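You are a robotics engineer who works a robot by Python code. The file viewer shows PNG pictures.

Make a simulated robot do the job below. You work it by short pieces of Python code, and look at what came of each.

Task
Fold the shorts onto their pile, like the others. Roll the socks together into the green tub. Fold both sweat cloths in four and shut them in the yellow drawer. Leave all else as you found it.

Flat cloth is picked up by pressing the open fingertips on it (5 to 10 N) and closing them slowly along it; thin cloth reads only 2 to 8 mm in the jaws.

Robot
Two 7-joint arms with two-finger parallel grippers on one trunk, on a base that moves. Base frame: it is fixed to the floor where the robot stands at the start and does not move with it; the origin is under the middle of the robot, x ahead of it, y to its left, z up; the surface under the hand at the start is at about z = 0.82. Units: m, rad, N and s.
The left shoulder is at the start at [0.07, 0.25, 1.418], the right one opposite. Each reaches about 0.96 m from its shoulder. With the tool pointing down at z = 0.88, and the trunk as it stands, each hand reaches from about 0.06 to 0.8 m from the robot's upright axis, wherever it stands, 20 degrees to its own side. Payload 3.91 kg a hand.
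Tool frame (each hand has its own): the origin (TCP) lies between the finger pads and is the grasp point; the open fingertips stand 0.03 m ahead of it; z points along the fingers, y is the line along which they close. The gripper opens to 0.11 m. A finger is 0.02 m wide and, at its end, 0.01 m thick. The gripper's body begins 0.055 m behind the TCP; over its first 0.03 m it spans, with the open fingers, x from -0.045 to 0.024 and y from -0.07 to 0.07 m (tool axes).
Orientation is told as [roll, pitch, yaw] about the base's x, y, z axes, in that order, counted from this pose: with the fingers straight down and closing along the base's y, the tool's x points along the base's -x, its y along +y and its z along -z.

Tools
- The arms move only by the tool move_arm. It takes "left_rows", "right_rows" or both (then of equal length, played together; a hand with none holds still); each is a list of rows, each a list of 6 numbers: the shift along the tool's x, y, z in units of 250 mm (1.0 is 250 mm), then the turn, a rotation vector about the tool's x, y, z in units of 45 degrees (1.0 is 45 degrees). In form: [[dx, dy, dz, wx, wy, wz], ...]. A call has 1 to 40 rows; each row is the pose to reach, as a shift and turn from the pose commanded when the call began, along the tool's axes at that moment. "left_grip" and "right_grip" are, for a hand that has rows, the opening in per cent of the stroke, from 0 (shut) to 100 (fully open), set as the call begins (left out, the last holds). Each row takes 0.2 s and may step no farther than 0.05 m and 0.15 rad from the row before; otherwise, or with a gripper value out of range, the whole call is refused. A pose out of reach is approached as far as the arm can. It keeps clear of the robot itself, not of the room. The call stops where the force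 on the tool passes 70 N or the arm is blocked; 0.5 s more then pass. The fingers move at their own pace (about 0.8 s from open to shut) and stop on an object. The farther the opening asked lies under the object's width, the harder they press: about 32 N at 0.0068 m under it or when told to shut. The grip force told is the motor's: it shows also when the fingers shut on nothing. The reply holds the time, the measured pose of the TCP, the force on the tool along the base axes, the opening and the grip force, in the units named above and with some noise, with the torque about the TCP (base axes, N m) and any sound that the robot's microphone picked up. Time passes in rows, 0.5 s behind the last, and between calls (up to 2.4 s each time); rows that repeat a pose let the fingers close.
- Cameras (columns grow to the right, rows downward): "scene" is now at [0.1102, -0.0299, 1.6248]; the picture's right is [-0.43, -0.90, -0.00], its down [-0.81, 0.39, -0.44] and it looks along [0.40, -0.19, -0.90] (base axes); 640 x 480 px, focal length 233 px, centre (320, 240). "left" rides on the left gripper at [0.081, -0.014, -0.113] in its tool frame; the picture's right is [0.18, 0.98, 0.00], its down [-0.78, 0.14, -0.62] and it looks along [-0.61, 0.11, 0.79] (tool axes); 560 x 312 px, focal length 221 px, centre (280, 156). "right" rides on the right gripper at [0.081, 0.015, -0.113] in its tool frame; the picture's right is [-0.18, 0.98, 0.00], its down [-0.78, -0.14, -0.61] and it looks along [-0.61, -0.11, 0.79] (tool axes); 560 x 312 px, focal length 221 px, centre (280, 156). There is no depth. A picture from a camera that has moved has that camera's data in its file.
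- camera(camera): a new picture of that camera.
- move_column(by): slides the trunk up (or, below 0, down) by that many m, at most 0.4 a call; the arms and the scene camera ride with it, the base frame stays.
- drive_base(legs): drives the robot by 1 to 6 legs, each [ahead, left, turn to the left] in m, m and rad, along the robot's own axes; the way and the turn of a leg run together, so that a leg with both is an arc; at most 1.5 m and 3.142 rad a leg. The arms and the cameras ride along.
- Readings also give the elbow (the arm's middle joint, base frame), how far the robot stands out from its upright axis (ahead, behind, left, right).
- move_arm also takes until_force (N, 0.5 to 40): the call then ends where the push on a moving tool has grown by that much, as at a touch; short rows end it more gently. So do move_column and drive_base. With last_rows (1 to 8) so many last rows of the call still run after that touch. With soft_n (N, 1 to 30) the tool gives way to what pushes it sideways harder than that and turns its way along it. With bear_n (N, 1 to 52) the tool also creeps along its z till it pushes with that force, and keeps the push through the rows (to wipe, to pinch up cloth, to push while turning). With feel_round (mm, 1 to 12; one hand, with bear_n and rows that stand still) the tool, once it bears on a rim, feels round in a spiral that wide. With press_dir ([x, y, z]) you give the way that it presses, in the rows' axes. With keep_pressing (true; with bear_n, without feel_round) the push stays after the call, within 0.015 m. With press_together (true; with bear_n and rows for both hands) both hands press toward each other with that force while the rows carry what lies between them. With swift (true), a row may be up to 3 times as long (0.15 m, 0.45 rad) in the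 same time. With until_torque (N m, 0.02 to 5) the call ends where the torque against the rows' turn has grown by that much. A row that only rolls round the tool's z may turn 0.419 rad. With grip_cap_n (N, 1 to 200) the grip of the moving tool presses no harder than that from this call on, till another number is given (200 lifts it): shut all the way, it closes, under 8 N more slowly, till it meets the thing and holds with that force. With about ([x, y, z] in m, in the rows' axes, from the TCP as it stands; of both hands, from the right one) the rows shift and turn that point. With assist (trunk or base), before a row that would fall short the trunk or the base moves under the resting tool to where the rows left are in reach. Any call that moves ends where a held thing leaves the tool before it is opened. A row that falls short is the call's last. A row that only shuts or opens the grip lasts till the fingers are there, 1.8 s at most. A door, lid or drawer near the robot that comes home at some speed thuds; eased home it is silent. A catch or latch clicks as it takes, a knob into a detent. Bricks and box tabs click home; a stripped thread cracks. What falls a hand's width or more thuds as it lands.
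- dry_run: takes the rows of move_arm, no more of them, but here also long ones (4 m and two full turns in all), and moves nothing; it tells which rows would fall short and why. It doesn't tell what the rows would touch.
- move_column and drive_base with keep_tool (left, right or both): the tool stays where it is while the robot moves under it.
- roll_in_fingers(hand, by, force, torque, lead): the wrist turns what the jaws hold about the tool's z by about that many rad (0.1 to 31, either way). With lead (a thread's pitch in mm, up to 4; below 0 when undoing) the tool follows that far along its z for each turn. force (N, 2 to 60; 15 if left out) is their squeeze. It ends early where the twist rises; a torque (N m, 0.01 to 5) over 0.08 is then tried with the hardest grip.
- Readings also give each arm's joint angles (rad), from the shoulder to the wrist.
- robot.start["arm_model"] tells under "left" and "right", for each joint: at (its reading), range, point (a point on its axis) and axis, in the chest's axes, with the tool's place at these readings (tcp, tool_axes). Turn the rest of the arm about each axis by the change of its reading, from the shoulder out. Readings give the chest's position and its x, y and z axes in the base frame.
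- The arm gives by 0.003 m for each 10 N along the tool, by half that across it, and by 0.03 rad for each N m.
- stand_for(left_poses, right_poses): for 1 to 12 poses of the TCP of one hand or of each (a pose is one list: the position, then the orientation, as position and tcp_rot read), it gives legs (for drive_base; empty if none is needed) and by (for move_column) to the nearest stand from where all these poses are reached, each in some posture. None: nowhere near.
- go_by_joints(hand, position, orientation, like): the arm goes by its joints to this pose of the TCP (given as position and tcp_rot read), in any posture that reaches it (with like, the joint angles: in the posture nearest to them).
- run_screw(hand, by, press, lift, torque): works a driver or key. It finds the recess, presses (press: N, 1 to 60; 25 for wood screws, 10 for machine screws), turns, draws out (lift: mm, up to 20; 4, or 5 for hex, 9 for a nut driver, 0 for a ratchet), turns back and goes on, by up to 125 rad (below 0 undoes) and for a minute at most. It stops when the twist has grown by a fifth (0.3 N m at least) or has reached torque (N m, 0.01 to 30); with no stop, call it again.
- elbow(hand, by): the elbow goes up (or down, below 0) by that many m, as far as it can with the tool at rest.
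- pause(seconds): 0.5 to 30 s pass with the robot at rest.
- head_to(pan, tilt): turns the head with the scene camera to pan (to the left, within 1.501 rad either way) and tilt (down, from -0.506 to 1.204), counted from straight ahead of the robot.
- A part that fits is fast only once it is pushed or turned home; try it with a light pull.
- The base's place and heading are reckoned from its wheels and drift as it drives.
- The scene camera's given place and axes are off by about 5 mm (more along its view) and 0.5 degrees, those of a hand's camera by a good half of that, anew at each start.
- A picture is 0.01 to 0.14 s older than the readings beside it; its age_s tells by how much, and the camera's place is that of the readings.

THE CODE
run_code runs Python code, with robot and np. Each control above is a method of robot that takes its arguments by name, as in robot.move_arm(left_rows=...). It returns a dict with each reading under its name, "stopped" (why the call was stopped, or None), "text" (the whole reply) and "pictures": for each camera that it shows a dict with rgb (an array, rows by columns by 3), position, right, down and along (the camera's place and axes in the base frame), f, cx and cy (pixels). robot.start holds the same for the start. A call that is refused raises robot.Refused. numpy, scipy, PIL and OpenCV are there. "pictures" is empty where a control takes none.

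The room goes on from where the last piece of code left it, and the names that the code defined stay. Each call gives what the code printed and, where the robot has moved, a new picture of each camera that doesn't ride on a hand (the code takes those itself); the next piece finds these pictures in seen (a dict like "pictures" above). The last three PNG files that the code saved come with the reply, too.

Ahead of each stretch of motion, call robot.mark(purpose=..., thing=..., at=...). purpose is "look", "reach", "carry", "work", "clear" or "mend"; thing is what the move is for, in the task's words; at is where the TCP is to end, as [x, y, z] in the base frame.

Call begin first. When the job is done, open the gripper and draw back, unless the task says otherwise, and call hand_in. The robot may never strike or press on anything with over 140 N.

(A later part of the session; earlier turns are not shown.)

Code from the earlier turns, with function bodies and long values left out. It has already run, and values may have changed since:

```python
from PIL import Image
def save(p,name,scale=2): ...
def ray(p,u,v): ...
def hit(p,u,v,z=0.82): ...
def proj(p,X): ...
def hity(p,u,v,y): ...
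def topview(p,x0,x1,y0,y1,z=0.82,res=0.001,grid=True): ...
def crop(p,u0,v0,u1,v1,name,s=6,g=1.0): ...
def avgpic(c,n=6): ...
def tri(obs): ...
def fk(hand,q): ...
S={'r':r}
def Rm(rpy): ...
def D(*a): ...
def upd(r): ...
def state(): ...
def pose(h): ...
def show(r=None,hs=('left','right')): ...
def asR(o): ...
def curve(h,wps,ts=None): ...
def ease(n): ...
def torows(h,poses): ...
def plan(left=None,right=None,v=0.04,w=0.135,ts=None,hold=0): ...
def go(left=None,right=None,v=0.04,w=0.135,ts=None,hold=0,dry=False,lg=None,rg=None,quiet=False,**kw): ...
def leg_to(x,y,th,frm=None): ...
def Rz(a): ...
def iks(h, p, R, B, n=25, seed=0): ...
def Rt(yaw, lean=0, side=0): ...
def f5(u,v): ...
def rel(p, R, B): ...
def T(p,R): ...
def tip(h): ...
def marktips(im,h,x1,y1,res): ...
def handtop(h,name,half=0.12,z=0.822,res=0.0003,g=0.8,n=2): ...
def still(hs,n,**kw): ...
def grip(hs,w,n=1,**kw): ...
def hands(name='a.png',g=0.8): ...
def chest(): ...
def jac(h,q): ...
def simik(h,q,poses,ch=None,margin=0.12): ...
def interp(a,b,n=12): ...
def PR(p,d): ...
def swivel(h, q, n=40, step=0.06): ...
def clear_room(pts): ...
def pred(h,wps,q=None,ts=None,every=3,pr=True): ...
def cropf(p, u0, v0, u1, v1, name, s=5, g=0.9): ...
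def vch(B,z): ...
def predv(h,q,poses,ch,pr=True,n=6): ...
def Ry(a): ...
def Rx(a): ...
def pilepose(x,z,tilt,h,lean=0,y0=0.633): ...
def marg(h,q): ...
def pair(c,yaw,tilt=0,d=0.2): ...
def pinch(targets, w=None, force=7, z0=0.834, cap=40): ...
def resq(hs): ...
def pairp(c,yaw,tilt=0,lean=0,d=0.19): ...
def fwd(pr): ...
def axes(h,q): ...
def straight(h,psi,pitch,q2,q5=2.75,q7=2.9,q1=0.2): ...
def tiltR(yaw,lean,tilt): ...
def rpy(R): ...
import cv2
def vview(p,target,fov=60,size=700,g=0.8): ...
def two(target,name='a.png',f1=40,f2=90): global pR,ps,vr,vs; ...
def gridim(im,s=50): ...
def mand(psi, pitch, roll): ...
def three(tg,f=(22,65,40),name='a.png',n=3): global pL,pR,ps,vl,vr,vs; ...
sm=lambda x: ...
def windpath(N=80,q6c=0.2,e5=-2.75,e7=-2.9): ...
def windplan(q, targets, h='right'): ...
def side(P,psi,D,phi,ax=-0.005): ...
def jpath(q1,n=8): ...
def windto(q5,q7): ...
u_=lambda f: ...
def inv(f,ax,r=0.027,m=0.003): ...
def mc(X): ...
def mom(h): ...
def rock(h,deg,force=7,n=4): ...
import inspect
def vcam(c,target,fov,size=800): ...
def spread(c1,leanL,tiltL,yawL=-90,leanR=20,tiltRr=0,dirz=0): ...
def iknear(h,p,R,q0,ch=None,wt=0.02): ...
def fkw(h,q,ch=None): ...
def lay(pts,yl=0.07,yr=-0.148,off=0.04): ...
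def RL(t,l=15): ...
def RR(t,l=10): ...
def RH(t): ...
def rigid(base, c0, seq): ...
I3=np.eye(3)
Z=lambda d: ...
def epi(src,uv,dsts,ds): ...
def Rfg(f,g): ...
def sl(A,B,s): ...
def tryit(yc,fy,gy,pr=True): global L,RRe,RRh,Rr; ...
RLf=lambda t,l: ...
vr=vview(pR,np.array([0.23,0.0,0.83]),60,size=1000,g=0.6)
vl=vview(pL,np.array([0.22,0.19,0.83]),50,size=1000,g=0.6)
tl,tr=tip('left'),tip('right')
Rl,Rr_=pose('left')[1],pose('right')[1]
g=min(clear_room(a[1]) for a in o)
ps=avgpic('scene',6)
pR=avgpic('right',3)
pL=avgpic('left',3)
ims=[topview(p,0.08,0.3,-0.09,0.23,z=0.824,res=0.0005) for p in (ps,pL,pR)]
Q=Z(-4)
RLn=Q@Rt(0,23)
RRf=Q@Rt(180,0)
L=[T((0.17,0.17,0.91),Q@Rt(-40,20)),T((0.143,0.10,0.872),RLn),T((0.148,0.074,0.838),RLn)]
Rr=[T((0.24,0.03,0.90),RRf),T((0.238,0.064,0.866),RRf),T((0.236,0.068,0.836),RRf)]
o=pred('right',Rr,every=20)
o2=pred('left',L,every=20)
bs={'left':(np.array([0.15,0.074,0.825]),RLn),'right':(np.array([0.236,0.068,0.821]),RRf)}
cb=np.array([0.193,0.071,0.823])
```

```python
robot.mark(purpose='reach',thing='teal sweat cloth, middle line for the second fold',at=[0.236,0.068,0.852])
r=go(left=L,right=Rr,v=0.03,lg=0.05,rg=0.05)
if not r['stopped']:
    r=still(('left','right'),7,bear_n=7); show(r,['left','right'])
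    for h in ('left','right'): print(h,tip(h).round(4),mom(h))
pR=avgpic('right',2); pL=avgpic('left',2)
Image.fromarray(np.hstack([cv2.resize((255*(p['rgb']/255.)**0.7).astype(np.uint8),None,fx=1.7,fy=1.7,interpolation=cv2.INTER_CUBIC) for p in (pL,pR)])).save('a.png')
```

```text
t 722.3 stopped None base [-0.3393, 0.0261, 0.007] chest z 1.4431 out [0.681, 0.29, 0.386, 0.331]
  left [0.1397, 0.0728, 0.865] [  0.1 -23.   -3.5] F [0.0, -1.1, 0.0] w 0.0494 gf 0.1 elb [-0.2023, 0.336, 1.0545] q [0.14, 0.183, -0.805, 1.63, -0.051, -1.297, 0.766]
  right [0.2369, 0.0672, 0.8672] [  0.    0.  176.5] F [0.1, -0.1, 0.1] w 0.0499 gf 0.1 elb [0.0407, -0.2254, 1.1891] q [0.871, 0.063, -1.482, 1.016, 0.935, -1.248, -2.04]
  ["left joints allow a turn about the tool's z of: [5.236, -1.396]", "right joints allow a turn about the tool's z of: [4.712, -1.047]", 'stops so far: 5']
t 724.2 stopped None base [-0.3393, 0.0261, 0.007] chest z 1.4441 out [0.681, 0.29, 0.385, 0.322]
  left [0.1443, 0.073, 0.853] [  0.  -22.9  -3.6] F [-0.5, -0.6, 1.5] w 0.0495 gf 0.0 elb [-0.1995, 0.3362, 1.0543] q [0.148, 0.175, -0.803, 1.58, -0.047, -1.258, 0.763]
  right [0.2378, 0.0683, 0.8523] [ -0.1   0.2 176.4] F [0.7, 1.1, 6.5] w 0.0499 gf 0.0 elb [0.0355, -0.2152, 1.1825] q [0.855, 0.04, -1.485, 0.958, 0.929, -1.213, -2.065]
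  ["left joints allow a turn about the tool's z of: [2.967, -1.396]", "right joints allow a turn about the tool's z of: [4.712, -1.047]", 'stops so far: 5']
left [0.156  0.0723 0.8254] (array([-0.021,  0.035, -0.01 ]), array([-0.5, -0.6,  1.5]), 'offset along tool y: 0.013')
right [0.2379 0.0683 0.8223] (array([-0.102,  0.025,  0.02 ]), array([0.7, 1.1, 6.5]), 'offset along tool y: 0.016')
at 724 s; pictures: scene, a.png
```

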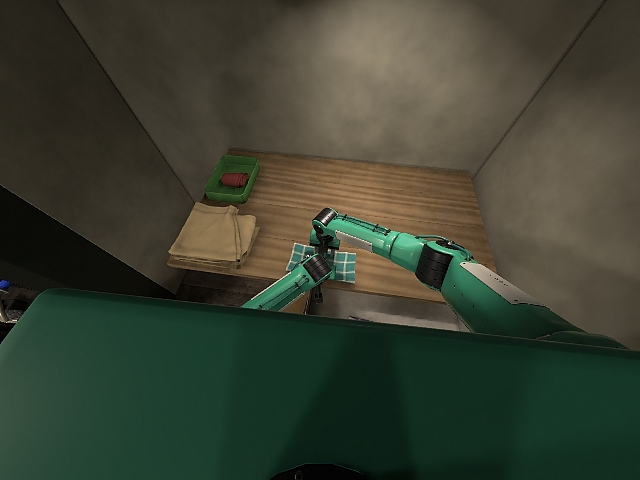

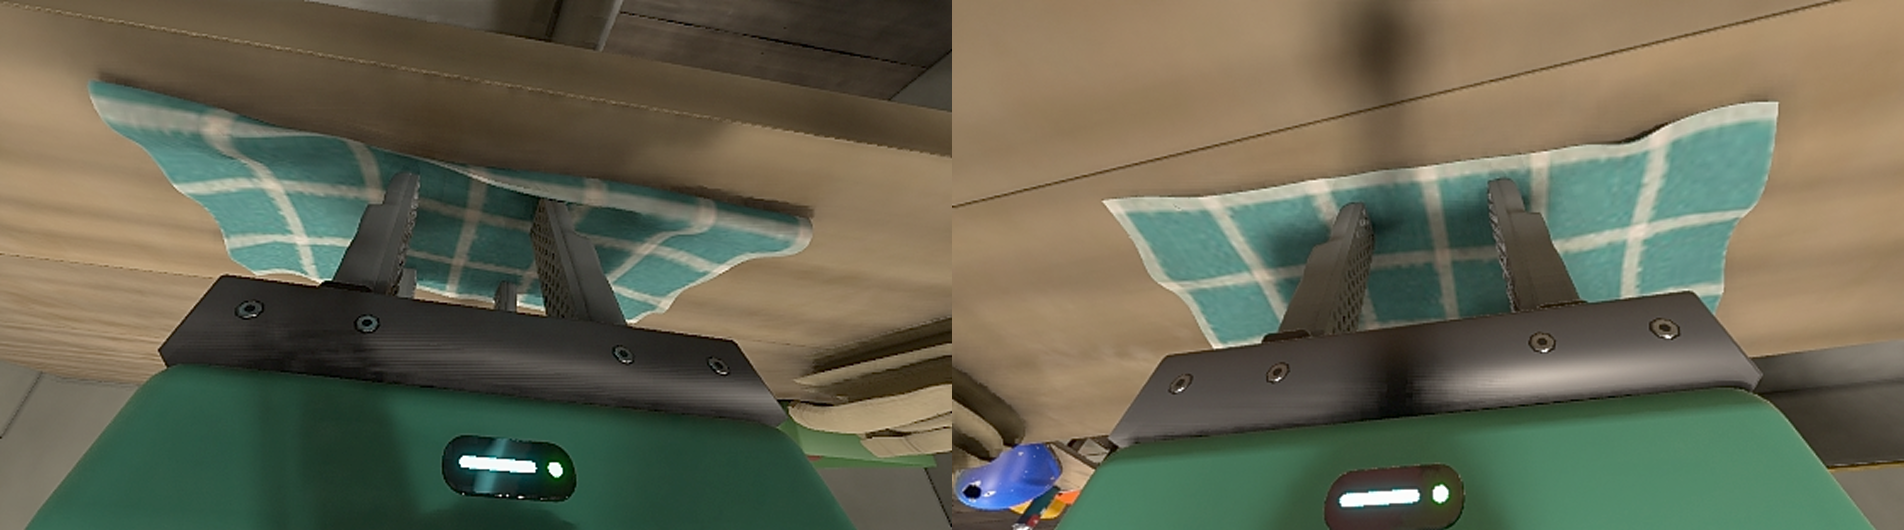

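```python
r=still(('left','right'),3,bear_n=7.5)
ok=True
for h in ('left','right'):
    m=mom(h); print(h,tip(h).round(4),m); off=float(m[2].split(':')[1]); ok&=abs(off)<0.02 and m[1][2]>5
if ok:
    r=grip(('left','right'),0,n=8,bear_n=7.5,grip_cap_n=40); show(r,['left','right'])
pR=avgpic('right',2); pL=avgpic('left',2)
Image.fromarray(np.hstack([cv2.resize((255*(p['rgb']/255.)**0.7).astype(np.uint8),None,fx=1.7,fy=1.7,interpolation=cv2.INTER_CUBIC) for p in (pL,pR)])).save('a.png')
```

```text
left [0.1564 0.0721 0.8253] (array([ 0.011,  0.085, -0.031]), array([-0.7, -0.3,  7.3]), 'offset along tool y: -0.002')
right [0.2381 0.0684 0.8222] (array([-0.07 ,  0.042,  0.05 ]), array([-1.3, -0.6, 10.1]), 'offset along tool y: 0.007')
t 731.7 stopped None base [-0.3393, 0.0261, 0.007] chest z 1.443 out [0.681, 0.29, 0.383, 0.322]
  left [0.1466, 0.0703, 0.8537] [ -0.1 -23.3  -3.6] F [0.4, -1.1, 8.3] w 0.0032 gf 31.7 elb [-0.1956, 0.3339, 1.052] q [0.15, 0.171, -0.799, 1.574, -0.049, -1.253, 0.759]
  right [0.2379, 0.0681, 0.8524] [ -0.1   0.2 176.4] F [-1.1, -1.3, 7.3] w 0.0034 gf 4.9 elb [0.0375, -0.2158, 1.1794] q [0.855, 0.038, -1.482, 0.955, 0.927, -1.215, -2.066]
  ["left joints allow a turn about the tool's z of: [2.967, -1.396]", "right joints allow a turn about the tool's z of: [4.712, -1.047]", 'stops so far: 5']
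at 732 s; pictures: scene, a.png
```

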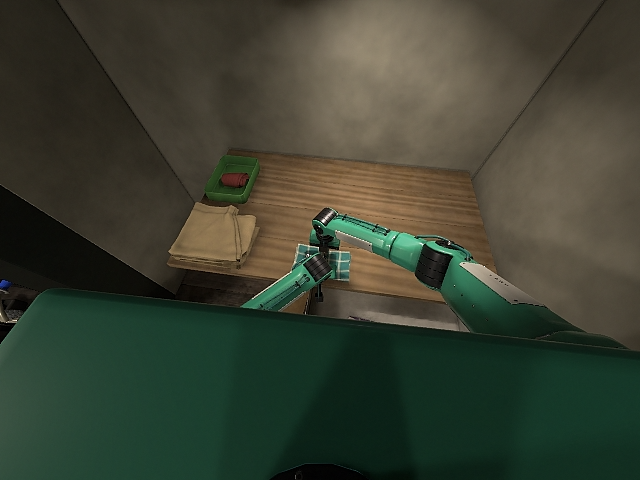

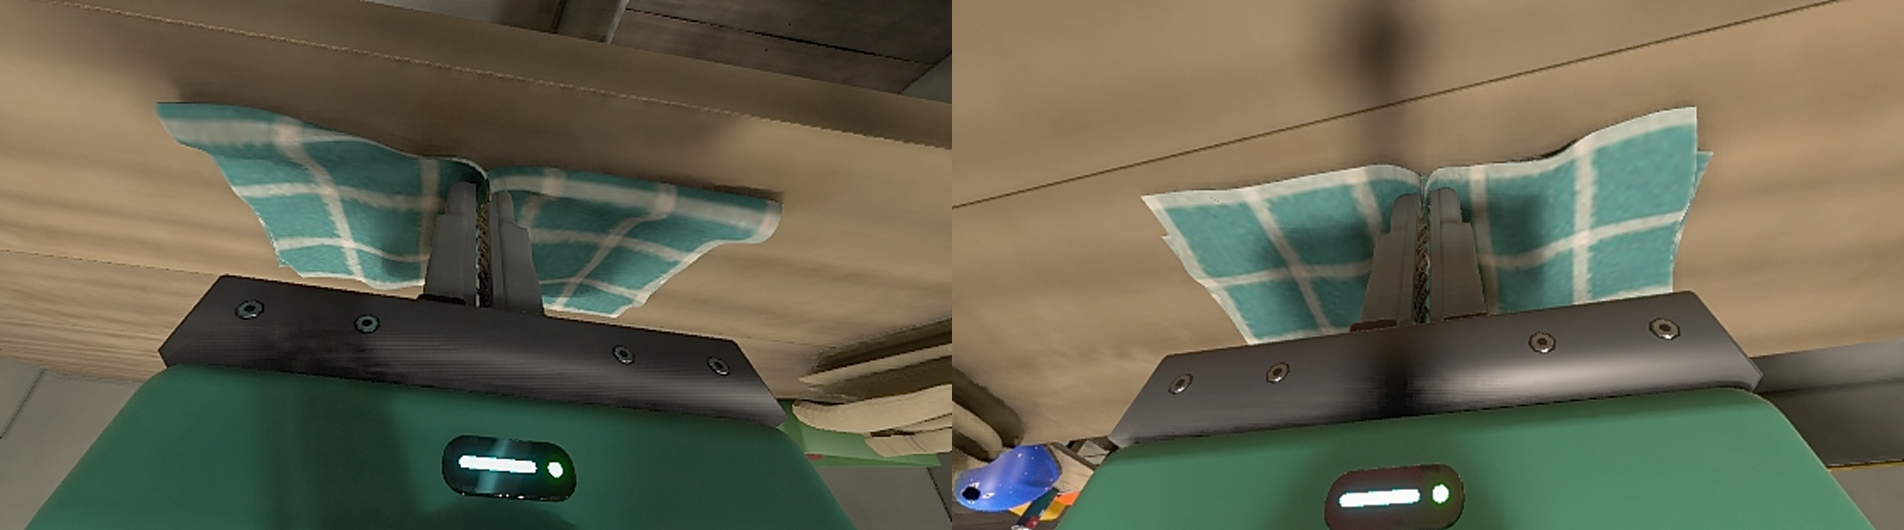

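```python
base={h:(tip(h),pose(h)[1]) for h in ('left','right')}; c0=(base['left'][0]+base['right'][0])/2; print(c0)
L,Rr=rigid(base,c0,[(c0+[0,0,0.012],I3),(c0+[0,0,0.06],I3),(c0+[-0.005,0,0.125],I3),((0.15,0.04,0.972),Z(-22)),((0.085,-0.01,0.97),Z(-50))])
o=pred('right',Rr,every=30)
robot.mark(purpose='work',thing='teal sweat cloth, second fold',at=list(Rr[-1][0]))
r=go(left=L,right=Rr,v=0.022,w=0.1)
if not r['stopped']:
    robot.mark(purpose='carry',thing='teal sweat cloth, into the yellow drawer',at=[-0.005,-0.308,0.752])
    r=upd(robot.elbow(hand='right',by=-0.10)); show(r,['left','right'])
pR=avgpic('right',2); pL=avgpic('left',2)
Image.fromarray(np.hstack([cv2.resize((255*(p['rgb']/255.)**0.7).astype(np.uint8),None,fx=1.7,fy=1.7,interpolation=cv2.INTER_CUBIC) for p in (pL,pR)])).save('a.png')
```

```text
[0.1982 0.0688 0.8243]
   right [0.238 0.068 0.869] q [ 0.87  0.06 -1.47  1.    0.93 -1.25 -2.05] elb [ 0.04 -0.22  1.19] gap 0.309 err 0.000 0.000
   right [ 0.11  -0.041  0.998] q [ 0.75  0.49 -1.3   1.88  0.84 -1.62 -0.93] elb [-0.01 -0.39  1.18] gap 0.131 err 0.000 0.000
t 737.0 stopped None base [-0.3393, 0.0261, 0.007] chest z 1.4425 out [0.506, 0.29, 0.454, 0.497]
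  left [0.0537, 0.0327, 0.9969] [ -0.1 -22.9 -53.7] F [1.1, -2.0, -0.2] w 0.0024 gf 32.5 elb [-0.1723, 0.4065, 1.078] q [0.243, 0.361, -0.965, 2.066, 0.372, -1.484, 0.136]
  right [0.1096, -0.0428, 0.9957] [ -0.1  -0.1 126.7] F [-0.6, 1.6, -0.5] w 0.0019 gf 31.9 elb [-0.0186, -0.3906, 1.1827] q [0.74, 0.492, -1.295, 1.883, 0.836, -1.623, -0.934]
  ["left joints allow a turn about the tool's z of: [4.712, -1.92]", "right joints allow a turn about the tool's z of: [4.363, -2.269]", 'stops so far: 5']
t 738.5 stopped None base [-0.3393, 0.0261, 0.007] chest z 1.4429 out [0.505, 0.29, 0.455, 0.425]
  left [0.0531, 0.0329, 0.9968] [ -0.5 -22.9 -53.5] F [1.3, -2.4, 0.3] w 0.0024 gf 32.1 elb [-0.1704, 0.4034, 1.0754] q [0.241, 0.361, -0.963, 2.066, 0.374, -1.482, 0.138]
  right [0.1099, -0.0417, 0.9955] [ -0.1  -0.1 126.7] F [-2.1, 3.1, -0.9] w 0.0019 gf 32.3 elb [-0.1201, -0.3186, 1.087] q [0.349, 0.281, -0.801, 1.883, 0.468, -1.899, -1.3]
  ['stops so far: 5']
at 739 s; pictures: scene, a.png
```

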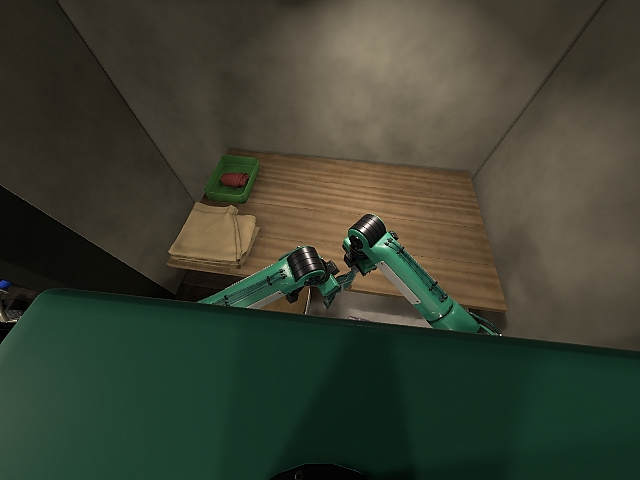

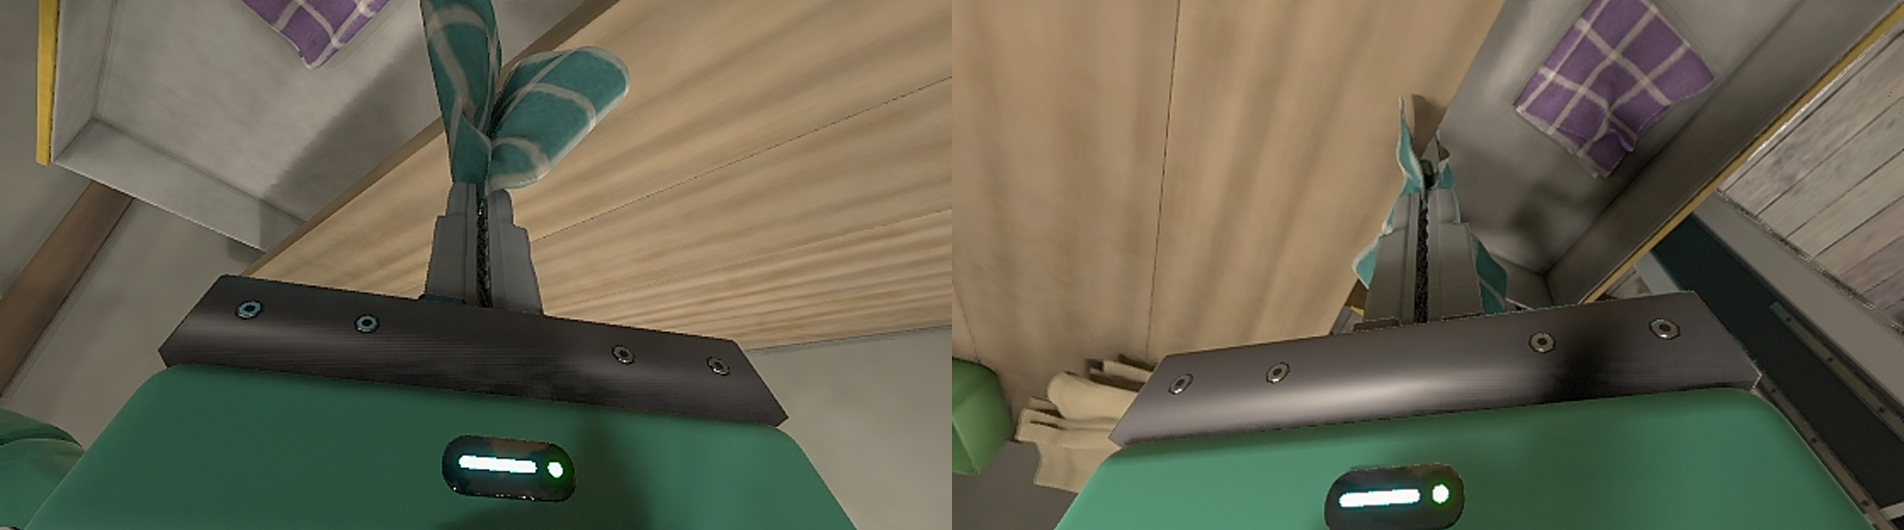

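```python
bs={h:(tip(h),pose(h)[1]) for h in ('left','right')}; cb=(bs['left'][0]+bs['right'][0])/2
dv=bs['left'][0]-bs['right'][0]; a0=np.degrees(np.arctan2(dv[1],dv[0])); print(a0,np.linalg.norm(dv))
M0=Z(88.5-a0); base={h:(cb+M0@(b[0]-cb)*0.975,M0@b[1]) for h,b in bs.items()}   # pair along the drawer's front
Bn=np.array(S['r']['robot x, y, heading']); yc=-0.265
for th,B1xy in ((-20,(-0.45,0.03)),(-28,(-0.44,0.04))):
    print('heading',th)
    B1=(B1xy[0],B1xy[1],np.radians(th)); dth=np.degrees(Bn[2])-th
    cpre=np.array([Bn[0],Bn[1],0.915])+Z(dth)@(np.array([-0.215,yc,0])-[B1[0],B1[1],0]); print(cpre)
    La,Ra=rigid(base,cb,[(cb,Z(a0-88.5)),(cpre,Z(dth)@Ry(8))])
    a=predv('right',S['r']['right_joint angles'],Ra,chest()); b=predv('left',S['r']['left_joint angles'],La,chest())
    Lb,Rb=rigid(base,cb,[((x,yc,z),Ry(t)) for x,z,t in [(-0.215,0.915,8),(-0.218,0.862,10),(-0.145,0.815,15),(-0.06,0.765,12),(-0.005,0.724,-2)]])
    predv('right',a[-1][0],Rb,vch(B1,1.443)); predv('left',b[-1][0],Lb,vch(B1,1.443))
```

```text
127.60928925160361 0.08210894939411001
heading -20
[-0.0162 -0.1685  0.915 ]
   right [ 0.    -0.205  0.943] q [-0.02  0.61 -0.58  2.07  0.55 -1.8  -1.12] elb [-0.25 -0.44  1.11] mingap 0.111 err 0.000 0.000
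   left [-0.029 -0.118  0.944] q [ 0.25  0.1  -1.17  1.78  0.44 -1.38 -0.03] elb [-0.16  0.3   1.06] mingap 0.541 err 0.000 0.000
   right [-0.214 -0.305  0.89 ] q [-0.01  0.58 -0.63  1.92  0.51 -1.71 -1.17] elb [-0.53 -0.43  1.1 ] mingap 0.119 err 0.000 0.000
   right [-0.139 -0.305  0.843] q [ 0.18  0.42 -0.69  1.58  0.52 -1.72 -1.25] elb [-0.44 -0.4   1.08] mingap 0.133 err 0.000 0.000
   right [-0.055 -0.305  0.793] q [ 0.34  0.27 -0.72  1.21  0.48 -1.54 -1.34] elb [-0.37 -0.36  1.08] mingap 0.163 err 0.000 0.000
   right [-0.007 -0.305  0.752] q [ 0.35  0.22 -0.71  1.07  0.42 -1.2  -1.38] elb [-0.35 -0.35  1.08] mingap 0.193 err 0.000 0.000
   left [-0.211 -0.213  0.891] q [ 0.23  0.1  -1.17  1.64  0.47 -1.25 -0.09] elb [-0.2   0.23  1.06] mingap 0.440 err 0.000 0.000
   left [-0.136 -0.213  0.843] q [ 0.32  0.1  -1.08  1.39  0.71 -1.14 -0.3 ] elb [-0.17  0.22  1.07] mingap 0.440 err 0.000 0.000
   left [-0.052 -0.213  0.793] q [ 0.42  0.06 -1.04  1.09  0.81 -1.02 -0.51] elb [-0.14  0.19  1.08] mingap 0.440 err 0.000 0.000
   left [-0.004 -0.213  0.753] q [ 0.45  0.02 -1.08  0.93  0.62 -0.81 -0.52] elb [-0.13  0.17  1.09] mingap 0.440 err 0.000 0.000
heading -28
[ 0.0037 -0.1352  0.915 ]
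   right [ 0.025 -0.169  0.943] q [ 0.1   0.54 -0.68  2.01  0.53 -1.84 -1.21] elb [-0.21 -0.42  1.1 ] mingap 0.114 err 0.000 0.000
   left [-0.016 -0.087  0.944] q [ 0.21  0.16 -1.12  1.84  0.39 -1.37  0.06] elb [-0.18  0.32  1.06] mingap 0.572 err 0.000 0.000
   right [-0.214 -0.305  0.89 ] q [ 0.1   0.51 -0.72  1.86  0.5  -1.75 -1.25] elb [-0.54 -0.4   1.09] mingap 0.149 err 0.000 0.000
   right [-0.139 -0.305  0.843] q [ 0.27  0.34 -0.77  1.5   0.49 -1.73 -1.32] elb [-0.45 -0.37  1.08] mingap 0.162 err 0.000 0.000
   right [-0.055 -0.305  0.793] q [ 0.42  0.17 -0.8   1.11  0.45 -1.53 -1.41] elb [-0.37 -0.34  1.09] mingap 0.188 err 0.000 0.000
   right [-0.007 -0.305  0.752] q [ 0.43  0.12 -0.79  0.95  0.41 -1.18 -1.45] elb [-0.35 -0.32  1.09] mingap 0.217 err 0.000 0.000
   left [-0.211 -0.213  0.891] q [ 0.19  0.16 -1.12  1.7   0.43 -1.24  0.01] elb [-0.16  0.23  1.05] mingap 0.440 err 0.000 0.000
   left [-0.136 -0.213  0.843] q [ 0.28  0.18 -1.03  1.48  0.68 -1.11 -0.2 ] elb [-0.13  0.22  1.06] mingap 0.440 err 0.000 0.000
   left [-0.052 -0.213  0.793] q [ 0.37  0.16 -1.    1.21  0.78 -0.99 -0.4 ] elb [-0.1   0.2   1.08] mingap 0.440 err 0.000 0.000
   left [-0.004 -0.213  0.753] q [ 0.4   0.13 -1.04  1.06  0.57 -0.82 -0.39] elb [-0.1   0.19  1.08] mingap 0.440 err 0.000 0.000
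at 739 s; pictures: none, as the robot has not moved
```

```python
th=-20; B1=(-0.45,0.03,np.radians(th)); dth=np.degrees(Bn[2])-th
cpre=np.array([Bn[0],Bn[1],0.92])+Z(dth)@(np.array([-0.215,yc,0])-[B1[0],B1[1],0])
cm=(cb+cpre)/2+[0,0,0.005]
La,Ra=rigid(base,cb,[(cm,Z((a0-88.5+dth)/2)@Ry(4)),(cpre,Z(dth)@Ry(8))])
robot.mark(purpose='carry',thing='teal sweat cloth, into the yellow drawer',at=[-0.005,-0.308,0.752])
r=go(left=La,right=Ra,v=0.03,w=0.1)
if not r['stopped']:
    r=upd(robot.drive_base(legs=[leg_to(*B1)])); show(r,['left','right'])
print(tip('left'),tip('right'))
pR=avgpic('right',2); pL=avgpic('left',2)
Image.fromarray(np.hstack([gridim(cv2.resize((255*(p['rgb']/255.)**0.7).astype(np.uint8),None,fx=1.6,fy=1.6,interpolation=cv2.INTER_CUBIC)) for p in (pL,pR)])).save('a.png')
ims=[topview(p,-0.25,0.15,-0.5,0.0,z=zz,res=0.001) for p,zz in ((pL,0.787),(pR,0.787),(pR,0.712))]
Image.fromarray((255*(np.hstack([np.array(i) for i in ims])/255.)**0.7).astype(np.uint8)).save('b.png')
```

```text
t 742.3 stopped None base [-0.3393, 0.0261, 0.007] chest z 1.4435 out [0.419, 0.29, 0.344, 0.548]
  left [-0.0279, -0.1182, 0.9476] [ -9.2 -22.9 -68.7] F [0.3, -1.2, -0.1] w 0.0023 gf 32.6 elb [-0.1625, 0.3017, 1.057] q [0.253, 0.103, -1.169, 1.796, 0.438, -1.393, -0.019]
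  right [0.0003, -0.2027, 0.9447] [  7.8   0.5 107.6] F [-0.7, 1.1, 0.1] w 0.0019 gf 32.0 elb [-0.2577, -0.4393, 1.1031] q [-0.03, 0.59, -0.571, 2.087, 0.522, -1.824, -1.124]
  ["left joints allow a turn about the tool's z of: [2.967, -1.396]", "right joints allow a turn about the tool's z of: [2.618, -2.269]", 'stops so far: 5']
t 744.3 stopped None base [-0.4477, 0.0286, -0.341] chest z 1.4438 out [0.421, 0.29, 0.345, 0.547]
  left [-0.2058, -0.2121, 0.9466] [ -9.1 -22.9 -88.9] F [-0.1, 0.2, 0.8] w 0.0023 gf 32.2 elb [-0.1902, 0.2271, 1.0584] q [0.253, 0.105, -1.169, 1.798, 0.435, -1.391, -0.019]
  right [-0.2083, -0.3012, 0.9447] [ 8.   0.5 87.4] F [0.5, -0.1, -0.7] w 0.0019 gf 32.0 elb [-0.5319, -0.4332, 1.1039] q [-0.028, 0.588, -0.571, 2.084, 0.522, -1.826, -1.124]
  ['stops so far: 5']
[-0.2103 -0.2237  0.9193] [-0.2125 -0.3013  0.915 ]
at 747 s; pictures: scene, a.png, b.png
```

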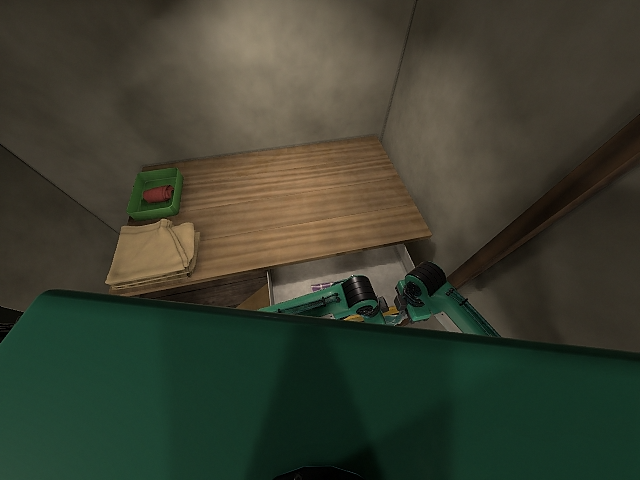

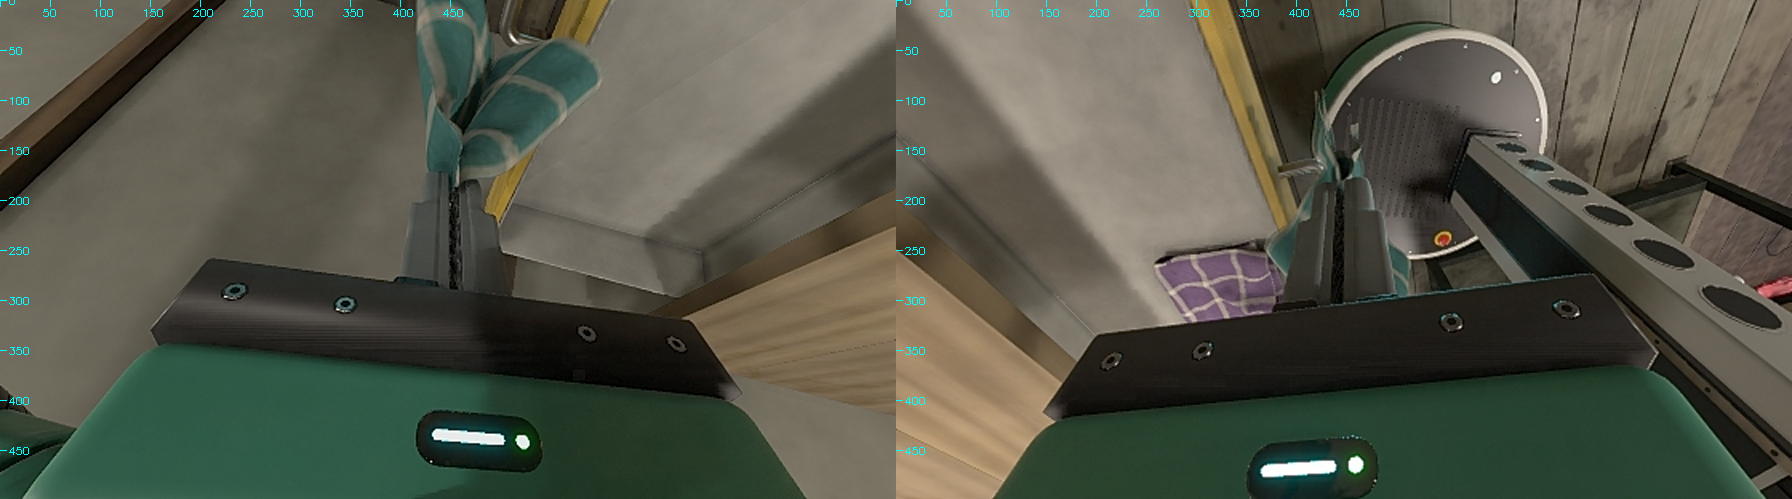

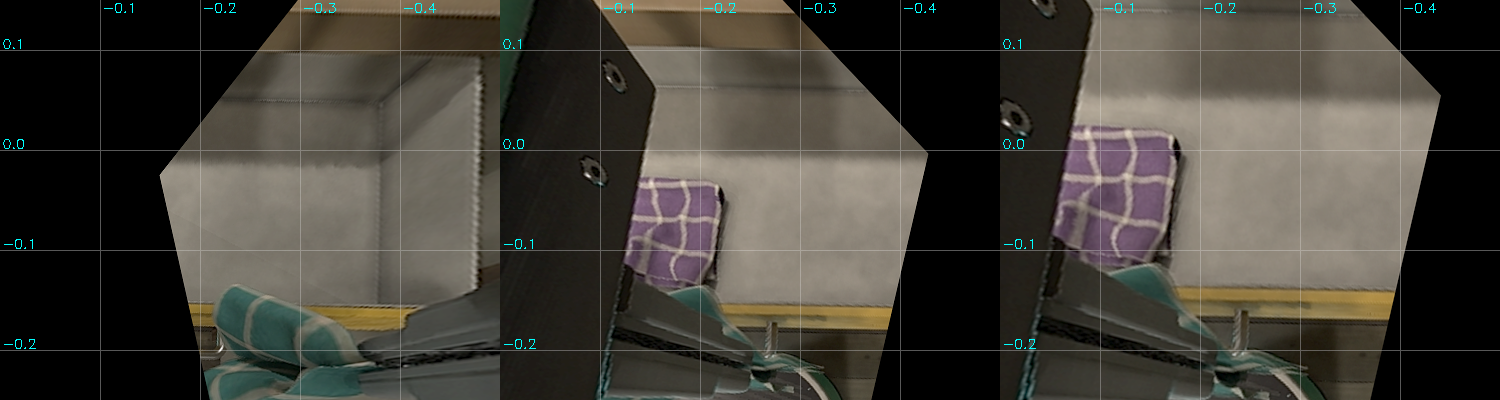

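```python
k=1/1.6
print(tri([(pL,598*k,75*k),(pR,372*k,245*k)]))
base={h:(tip(h),pose(h)[1]) for h in ('left','right')}; cb=(base['left'][0]+base['right'][0])/2
base={h:(cb+Z(1)@Ry(-8)@(b[0]-cb),Z(1)@Ry(-8)@b[1]) for h,b in base.items()}
yc=-0.272
seq=[(-0.245,0.895,14),(-0.245,0.856,18),(-0.195,0.832,16),(-0.145,0.815,15),(-0.10,0.79,15),(-0.06,0.765,12),(-0.03,0.742,5),(-0.003,0.724,-2)]
L,Rr=rigid(base,cb,[((x,yc,z),Ry(t)) for x,z,t in seq])
o=pred('right',Rr,every=4); o2=pred('left',L,every=6); r=go(left=L,right=Rr,dry=True)
```

```text
(array([-0.1439, -0.2191,  0.8053]), [array([-0.2, -0.1]), array([-0.2,  0.1])])
   right [-0.227 -0.307  0.936] q [-0.05  0.61 -0.57  2.07  0.54 -1.83 -1.14] elb [-0.54 -0.44  1.11] gap 0.119 err 0.000 0.000
   right [-0.168 -0.311  0.852] q [ 0.11  0.47 -0.65  1.69  0.51 -1.75 -1.25] elb [-0.47 -0.41  1.09] gap 0.148 err 0.000 0.000
   right [-0.05  -0.311  0.788] q [ 0.33  0.27 -0.7   1.21  0.46 -1.52 -1.37] elb [-0.36 -0.37  1.08] gap 0.189 err 0.000 0.000
   right [-0.004 -0.311  0.752] q [ 0.35  0.23 -0.69  1.08  0.4  -1.2  -1.4 ] elb [-0.35 -0.35  1.08] gap 0.204 err 0.000 0.000
Traceback (most recent call last):
  File "code261", line 8, in <module>
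    o=pred('right',Rr,every=4); o2=pred('left',L,every=6); r=go(left=L,right=Rr,dry=True)
                                   ~~~~^^^^^^^^^^^^^^^^^^
  File "code32", line 8, in pred
    pl=plan(**{h:wps},ts=ts)[h]; o=simik(h,q if q is not None else S['r'][h+'_joint angles'],pl)
       ~~~~^^^^^^^^^^^^^^^^^
  File "code9", line 50, in plan
    ps=[c(0)]+[c(s) for s in ease(n)]
               ~^^^
  File "code9", line 37, in <lambda>
    return lambda s:(fp(np.clip(s,0,1)),fr(np.clip(s,0,1)).as_matrix())
                                        ~~^^^^^^^^^^^^^^^^
ValueError: Interpolation times must be within the range [0.0, 0.9999999999999999], both inclusive.
at 747 s; pictures: none, as the robot has not moved
```

```python
src=inspect.getsource(curve); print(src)
exec(src.replace('fr(np.clip(s,0,1))','fr(np.clip(s,0,1-1e-12))'),globals())
seq=[(-0.25,0.905,16),(-0.255,0.864,20),(-0.20,0.838,17),(-0.145,0.815,15),(-0.10,0.79,15),(-0.06,0.765,12),(-0.03,0.742,5),(-0.003,0.724,-2)]
L,Rr=rigid(base,cb,[((x,yc,z),Ry(t)) for x,z,t in seq])
o=pred('right',Rr,every=6); o2=pred('left',L,every=6); r=go(left=L,right=Rr,dry=True)
```

```text
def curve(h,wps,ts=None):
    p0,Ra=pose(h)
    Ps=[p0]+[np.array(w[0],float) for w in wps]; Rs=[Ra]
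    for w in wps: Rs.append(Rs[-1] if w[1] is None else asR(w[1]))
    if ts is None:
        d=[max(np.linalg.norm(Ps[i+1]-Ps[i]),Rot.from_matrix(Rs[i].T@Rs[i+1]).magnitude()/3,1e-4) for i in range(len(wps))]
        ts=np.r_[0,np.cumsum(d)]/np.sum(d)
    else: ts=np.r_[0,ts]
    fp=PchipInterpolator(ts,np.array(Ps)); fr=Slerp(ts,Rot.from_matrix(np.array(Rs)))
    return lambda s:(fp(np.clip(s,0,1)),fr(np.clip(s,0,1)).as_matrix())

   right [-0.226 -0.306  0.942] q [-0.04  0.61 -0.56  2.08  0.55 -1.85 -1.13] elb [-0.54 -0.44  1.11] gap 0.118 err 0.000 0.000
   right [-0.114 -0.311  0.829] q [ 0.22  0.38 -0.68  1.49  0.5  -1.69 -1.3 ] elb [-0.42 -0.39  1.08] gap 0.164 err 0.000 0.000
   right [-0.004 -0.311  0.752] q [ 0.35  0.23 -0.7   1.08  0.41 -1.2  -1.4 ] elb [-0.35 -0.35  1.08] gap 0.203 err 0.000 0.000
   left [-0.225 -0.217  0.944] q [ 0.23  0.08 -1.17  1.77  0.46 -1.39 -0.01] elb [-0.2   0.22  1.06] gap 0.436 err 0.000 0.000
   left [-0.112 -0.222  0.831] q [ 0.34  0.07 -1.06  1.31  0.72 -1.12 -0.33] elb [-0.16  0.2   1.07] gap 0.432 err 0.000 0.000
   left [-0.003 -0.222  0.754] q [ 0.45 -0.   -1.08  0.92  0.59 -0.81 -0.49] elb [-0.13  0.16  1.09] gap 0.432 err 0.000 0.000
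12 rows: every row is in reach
at 747 s; pictures: scene
```

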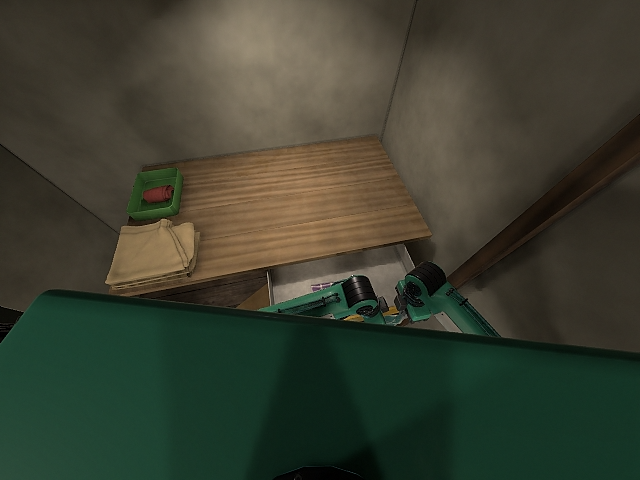

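```python
robot.mark(purpose='carry',thing='teal sweat cloth, lay flat in the yellow drawer',at=list(Rr[-1][0]))
r=go(left=L,right=Rr,v=0.018)
pR=avgpic('right',6); pL=avgpic('left',6); ps=avgpic('scene',4)
vl=vview(pL,np.array([-0.05,yc+0.03,0.712]),58,size=900,g=0.5); vr=vview(pR,np.array([-0.05,yc-0.04,0.712]),58,size=900,g=0.5)
Image.fromarray(np.hstack([gridim(vl['rgb']),gridim(vr['rgb'])])).save('a.png'); print(tip('left'),tip('right'))
```

```text
t 752.8 stopped None base [-0.4477, 0.0286, -0.341] chest z 1.4428 out [0.591, 0.29, 0.318, 0.426]
  left [-0.005, -0.2213, 0.7547] [  1.9 -22.6 -92.4] F [-0.2, 0.5, 0.3] w 0.0023 gf 31.4 elb [-0.136, 0.166, 1.0832] q [0.44, 0.0, -1.072, 0.942, 0.574, -0.82, -0.48]
  right [-0.0042, -0.3106, 0.7523] [-2.   0.3 88.5] F [-0.3, 1.5, 0.3] w 0.0019 gf 31.6 elb [-0.3542, -0.3612, 1.0811] q [0.363, 0.258, -0.763, 1.096, 0.443, -1.197, -1.351]
  ["left joints allow a turn about the tool's z of: [2.967, -1.396]", "right joints allow a turn about the tool's z of: [2.967, -1.92]", 'stops so far: 5']
[-0.0045 -0.2329  0.727 ] [-0.0032 -0.3108  0.7223]
at 753 s; pictures: scene, a.png
```

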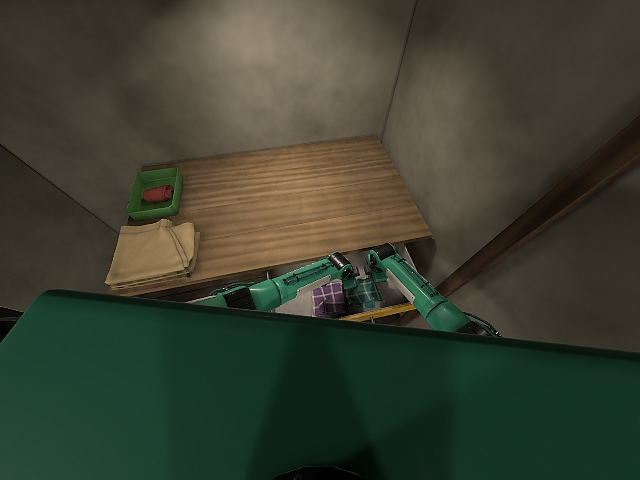

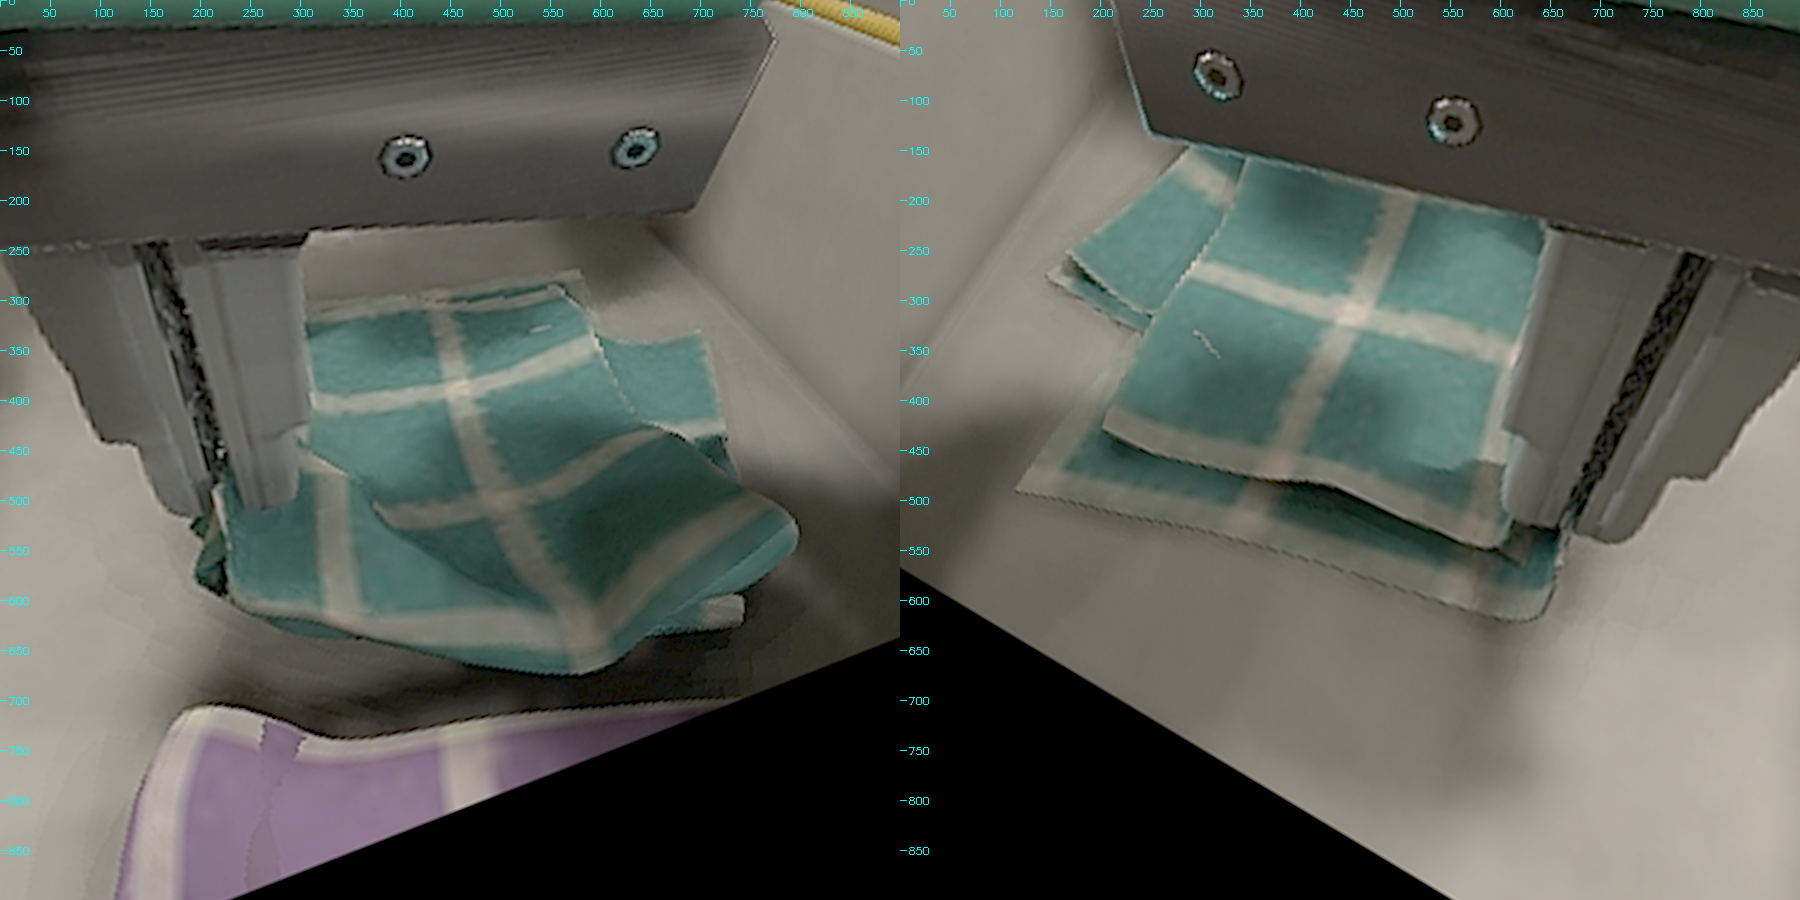

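```python
ps=avgpic('scene',10)
ims=[topview(p,-0.17,0.05,-0.37,-0.15,z=0.713,res=0.00036) for p in (ps,pL,pR)]
Image.fromarray((255*(np.hstack([np.array(i) for i in ims])/255.)**0.6).astype(np.uint8)).save('b.png')
for n,a,b in [('upper top corner',(555,285),(205,428)),('upper 2nd corner',(583,270),(115,490)),('lower corner',(702,333),(168,252)),('lower stripe',(722,428),(285,162)),('cross',(460,388),(450,315)),('end stripe',(594,345),(293,272))]:
    print(n,tri([(vl,*a),(vr,*b)]))
```

```text
upper top corner (array([-0.1029, -0.3206,  0.7077]), [array([ 4. , -2.1]), array([5.6, 3.2])])
upper 2nd corner (array([-0.1185, -0.3382,  0.7022]), [array([ 2. , -1.2]), array([3.1, 1.7])])
lower corner (array([-0.1314, -0.2791,  0.7109]), [array([ 4.5, -2.9]), array([4.9, 3.8])])
lower stripe (array([-0.1172, -0.2398,  0.7091]), [array([ 4.3, -2.4]), array([3.5, 2.8])])
cross (array([-0.0608, -0.2736,  0.7063]), [array([ 3.4, -1.1]), array([3.5, 1.6])])
end stripe (array([-0.0988, -0.2771,  0.7125]), [array([ 4.7, -2.5]), array([5. , 3.3])])
at 753 s; pictures: b.png
```

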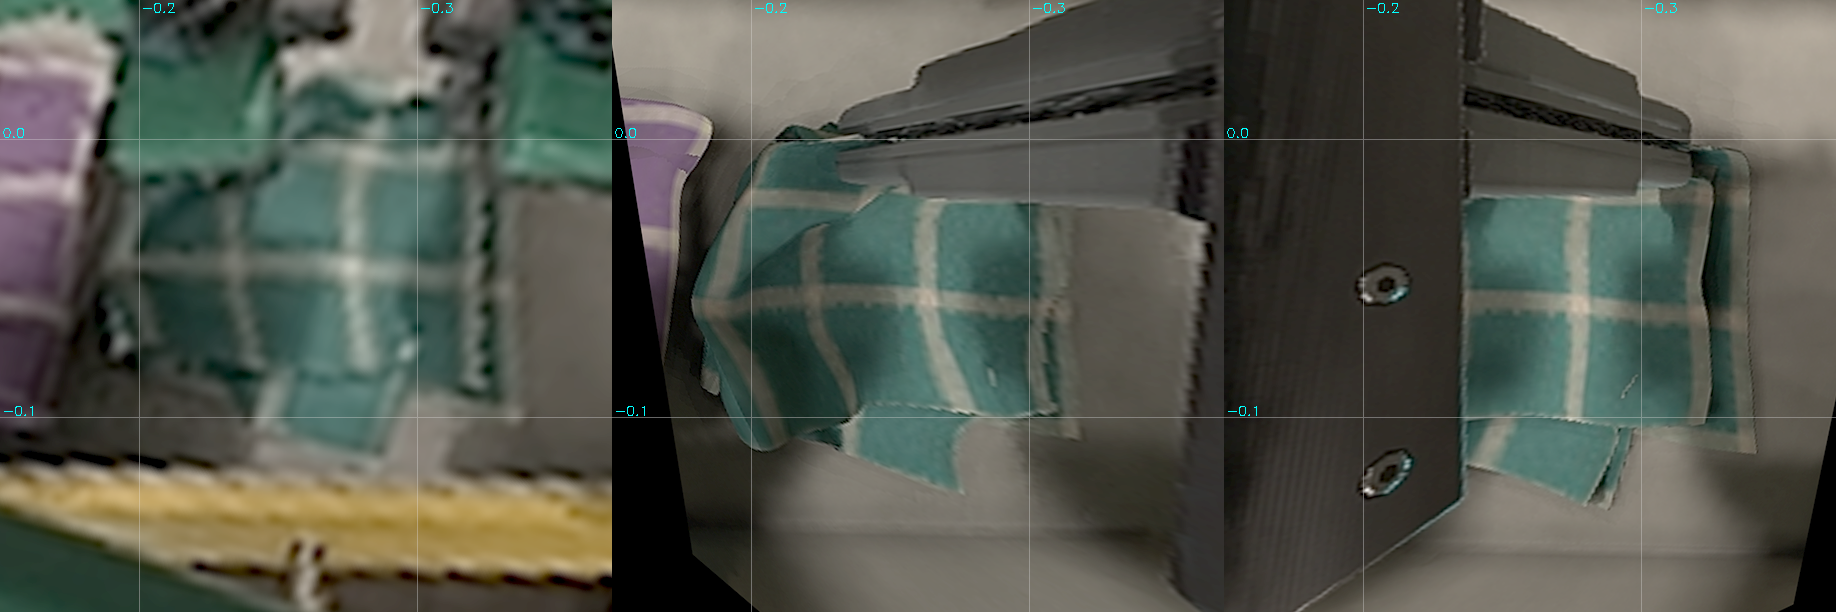

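```python
L,Rr=rigid(base,cb,[((-0.012,yc,0.77),Ry(-3)),((0.0,yc,0.83),Ry(-6)),((0.035,yc,0.865),Ry(-12))])
robot.mark(purpose='mend',thing='teal sweat cloth, lower half pleated',at=list(Rr[-1][0]))
r=go(left=L,right=Rr,v=0.025)
pL=avgpic('left',6); pR=avgpic('right',3); pL=avgpic('left',3); ps=avgpic('scene',6)
Image.fromarray(np.hstack([gridim(cv2.resize((255*(p['rgb']/255.)**0.6).astype(np.uint8),None,fx=1.6,fy=1.6,interpolation=cv2.INTER_CUBIC)) for p in (pL,pR)])).save('a.png')
vs=vview(ps,np.array([0.035,yc,0.80]),16,size=800,g=0.55); Image.fromarray(gridim(vs['rgb'])).save('b.png'); print(tip('left'),tip('right'))
```

```text
t 754.9 stopped None base [-0.4477, 0.0286, -0.341] chest z 1.4433 out [0.612, 0.29, 0.364, 0.467]
  left [0.0305, -0.2235, 0.896] [ 12.5 -22.3 -96. ] F [0.0, -0.3, -0.1] w 0.0023 gf 31.9 elb [-0.1069, 0.2092, 1.0944] q [0.478, 0.129, -1.056, 1.408, 0.389, -1.115, -0.29]
  right [0.0278, -0.3119, 0.8929] [-12.1  -0.5  88.4] F [0.0, 0.0, -0.7] w 0.0019 gf 31.9 elb [-0.372, -0.4011, 1.097] q [0.351, 0.367, -0.691, 1.525, 0.438, -1.377, -1.26]
  ["left joints allow a turn about the tool's z of: [2.967, -1.571]", "right joints allow a turn about the tool's z of: [2.443, -2.793]", 'stops so far: 5']
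[ 0.0358 -0.2352  0.8689] [ 0.0341 -0.3118  0.8636]
at 756 s; pictures: scene, a.png, b.png
```

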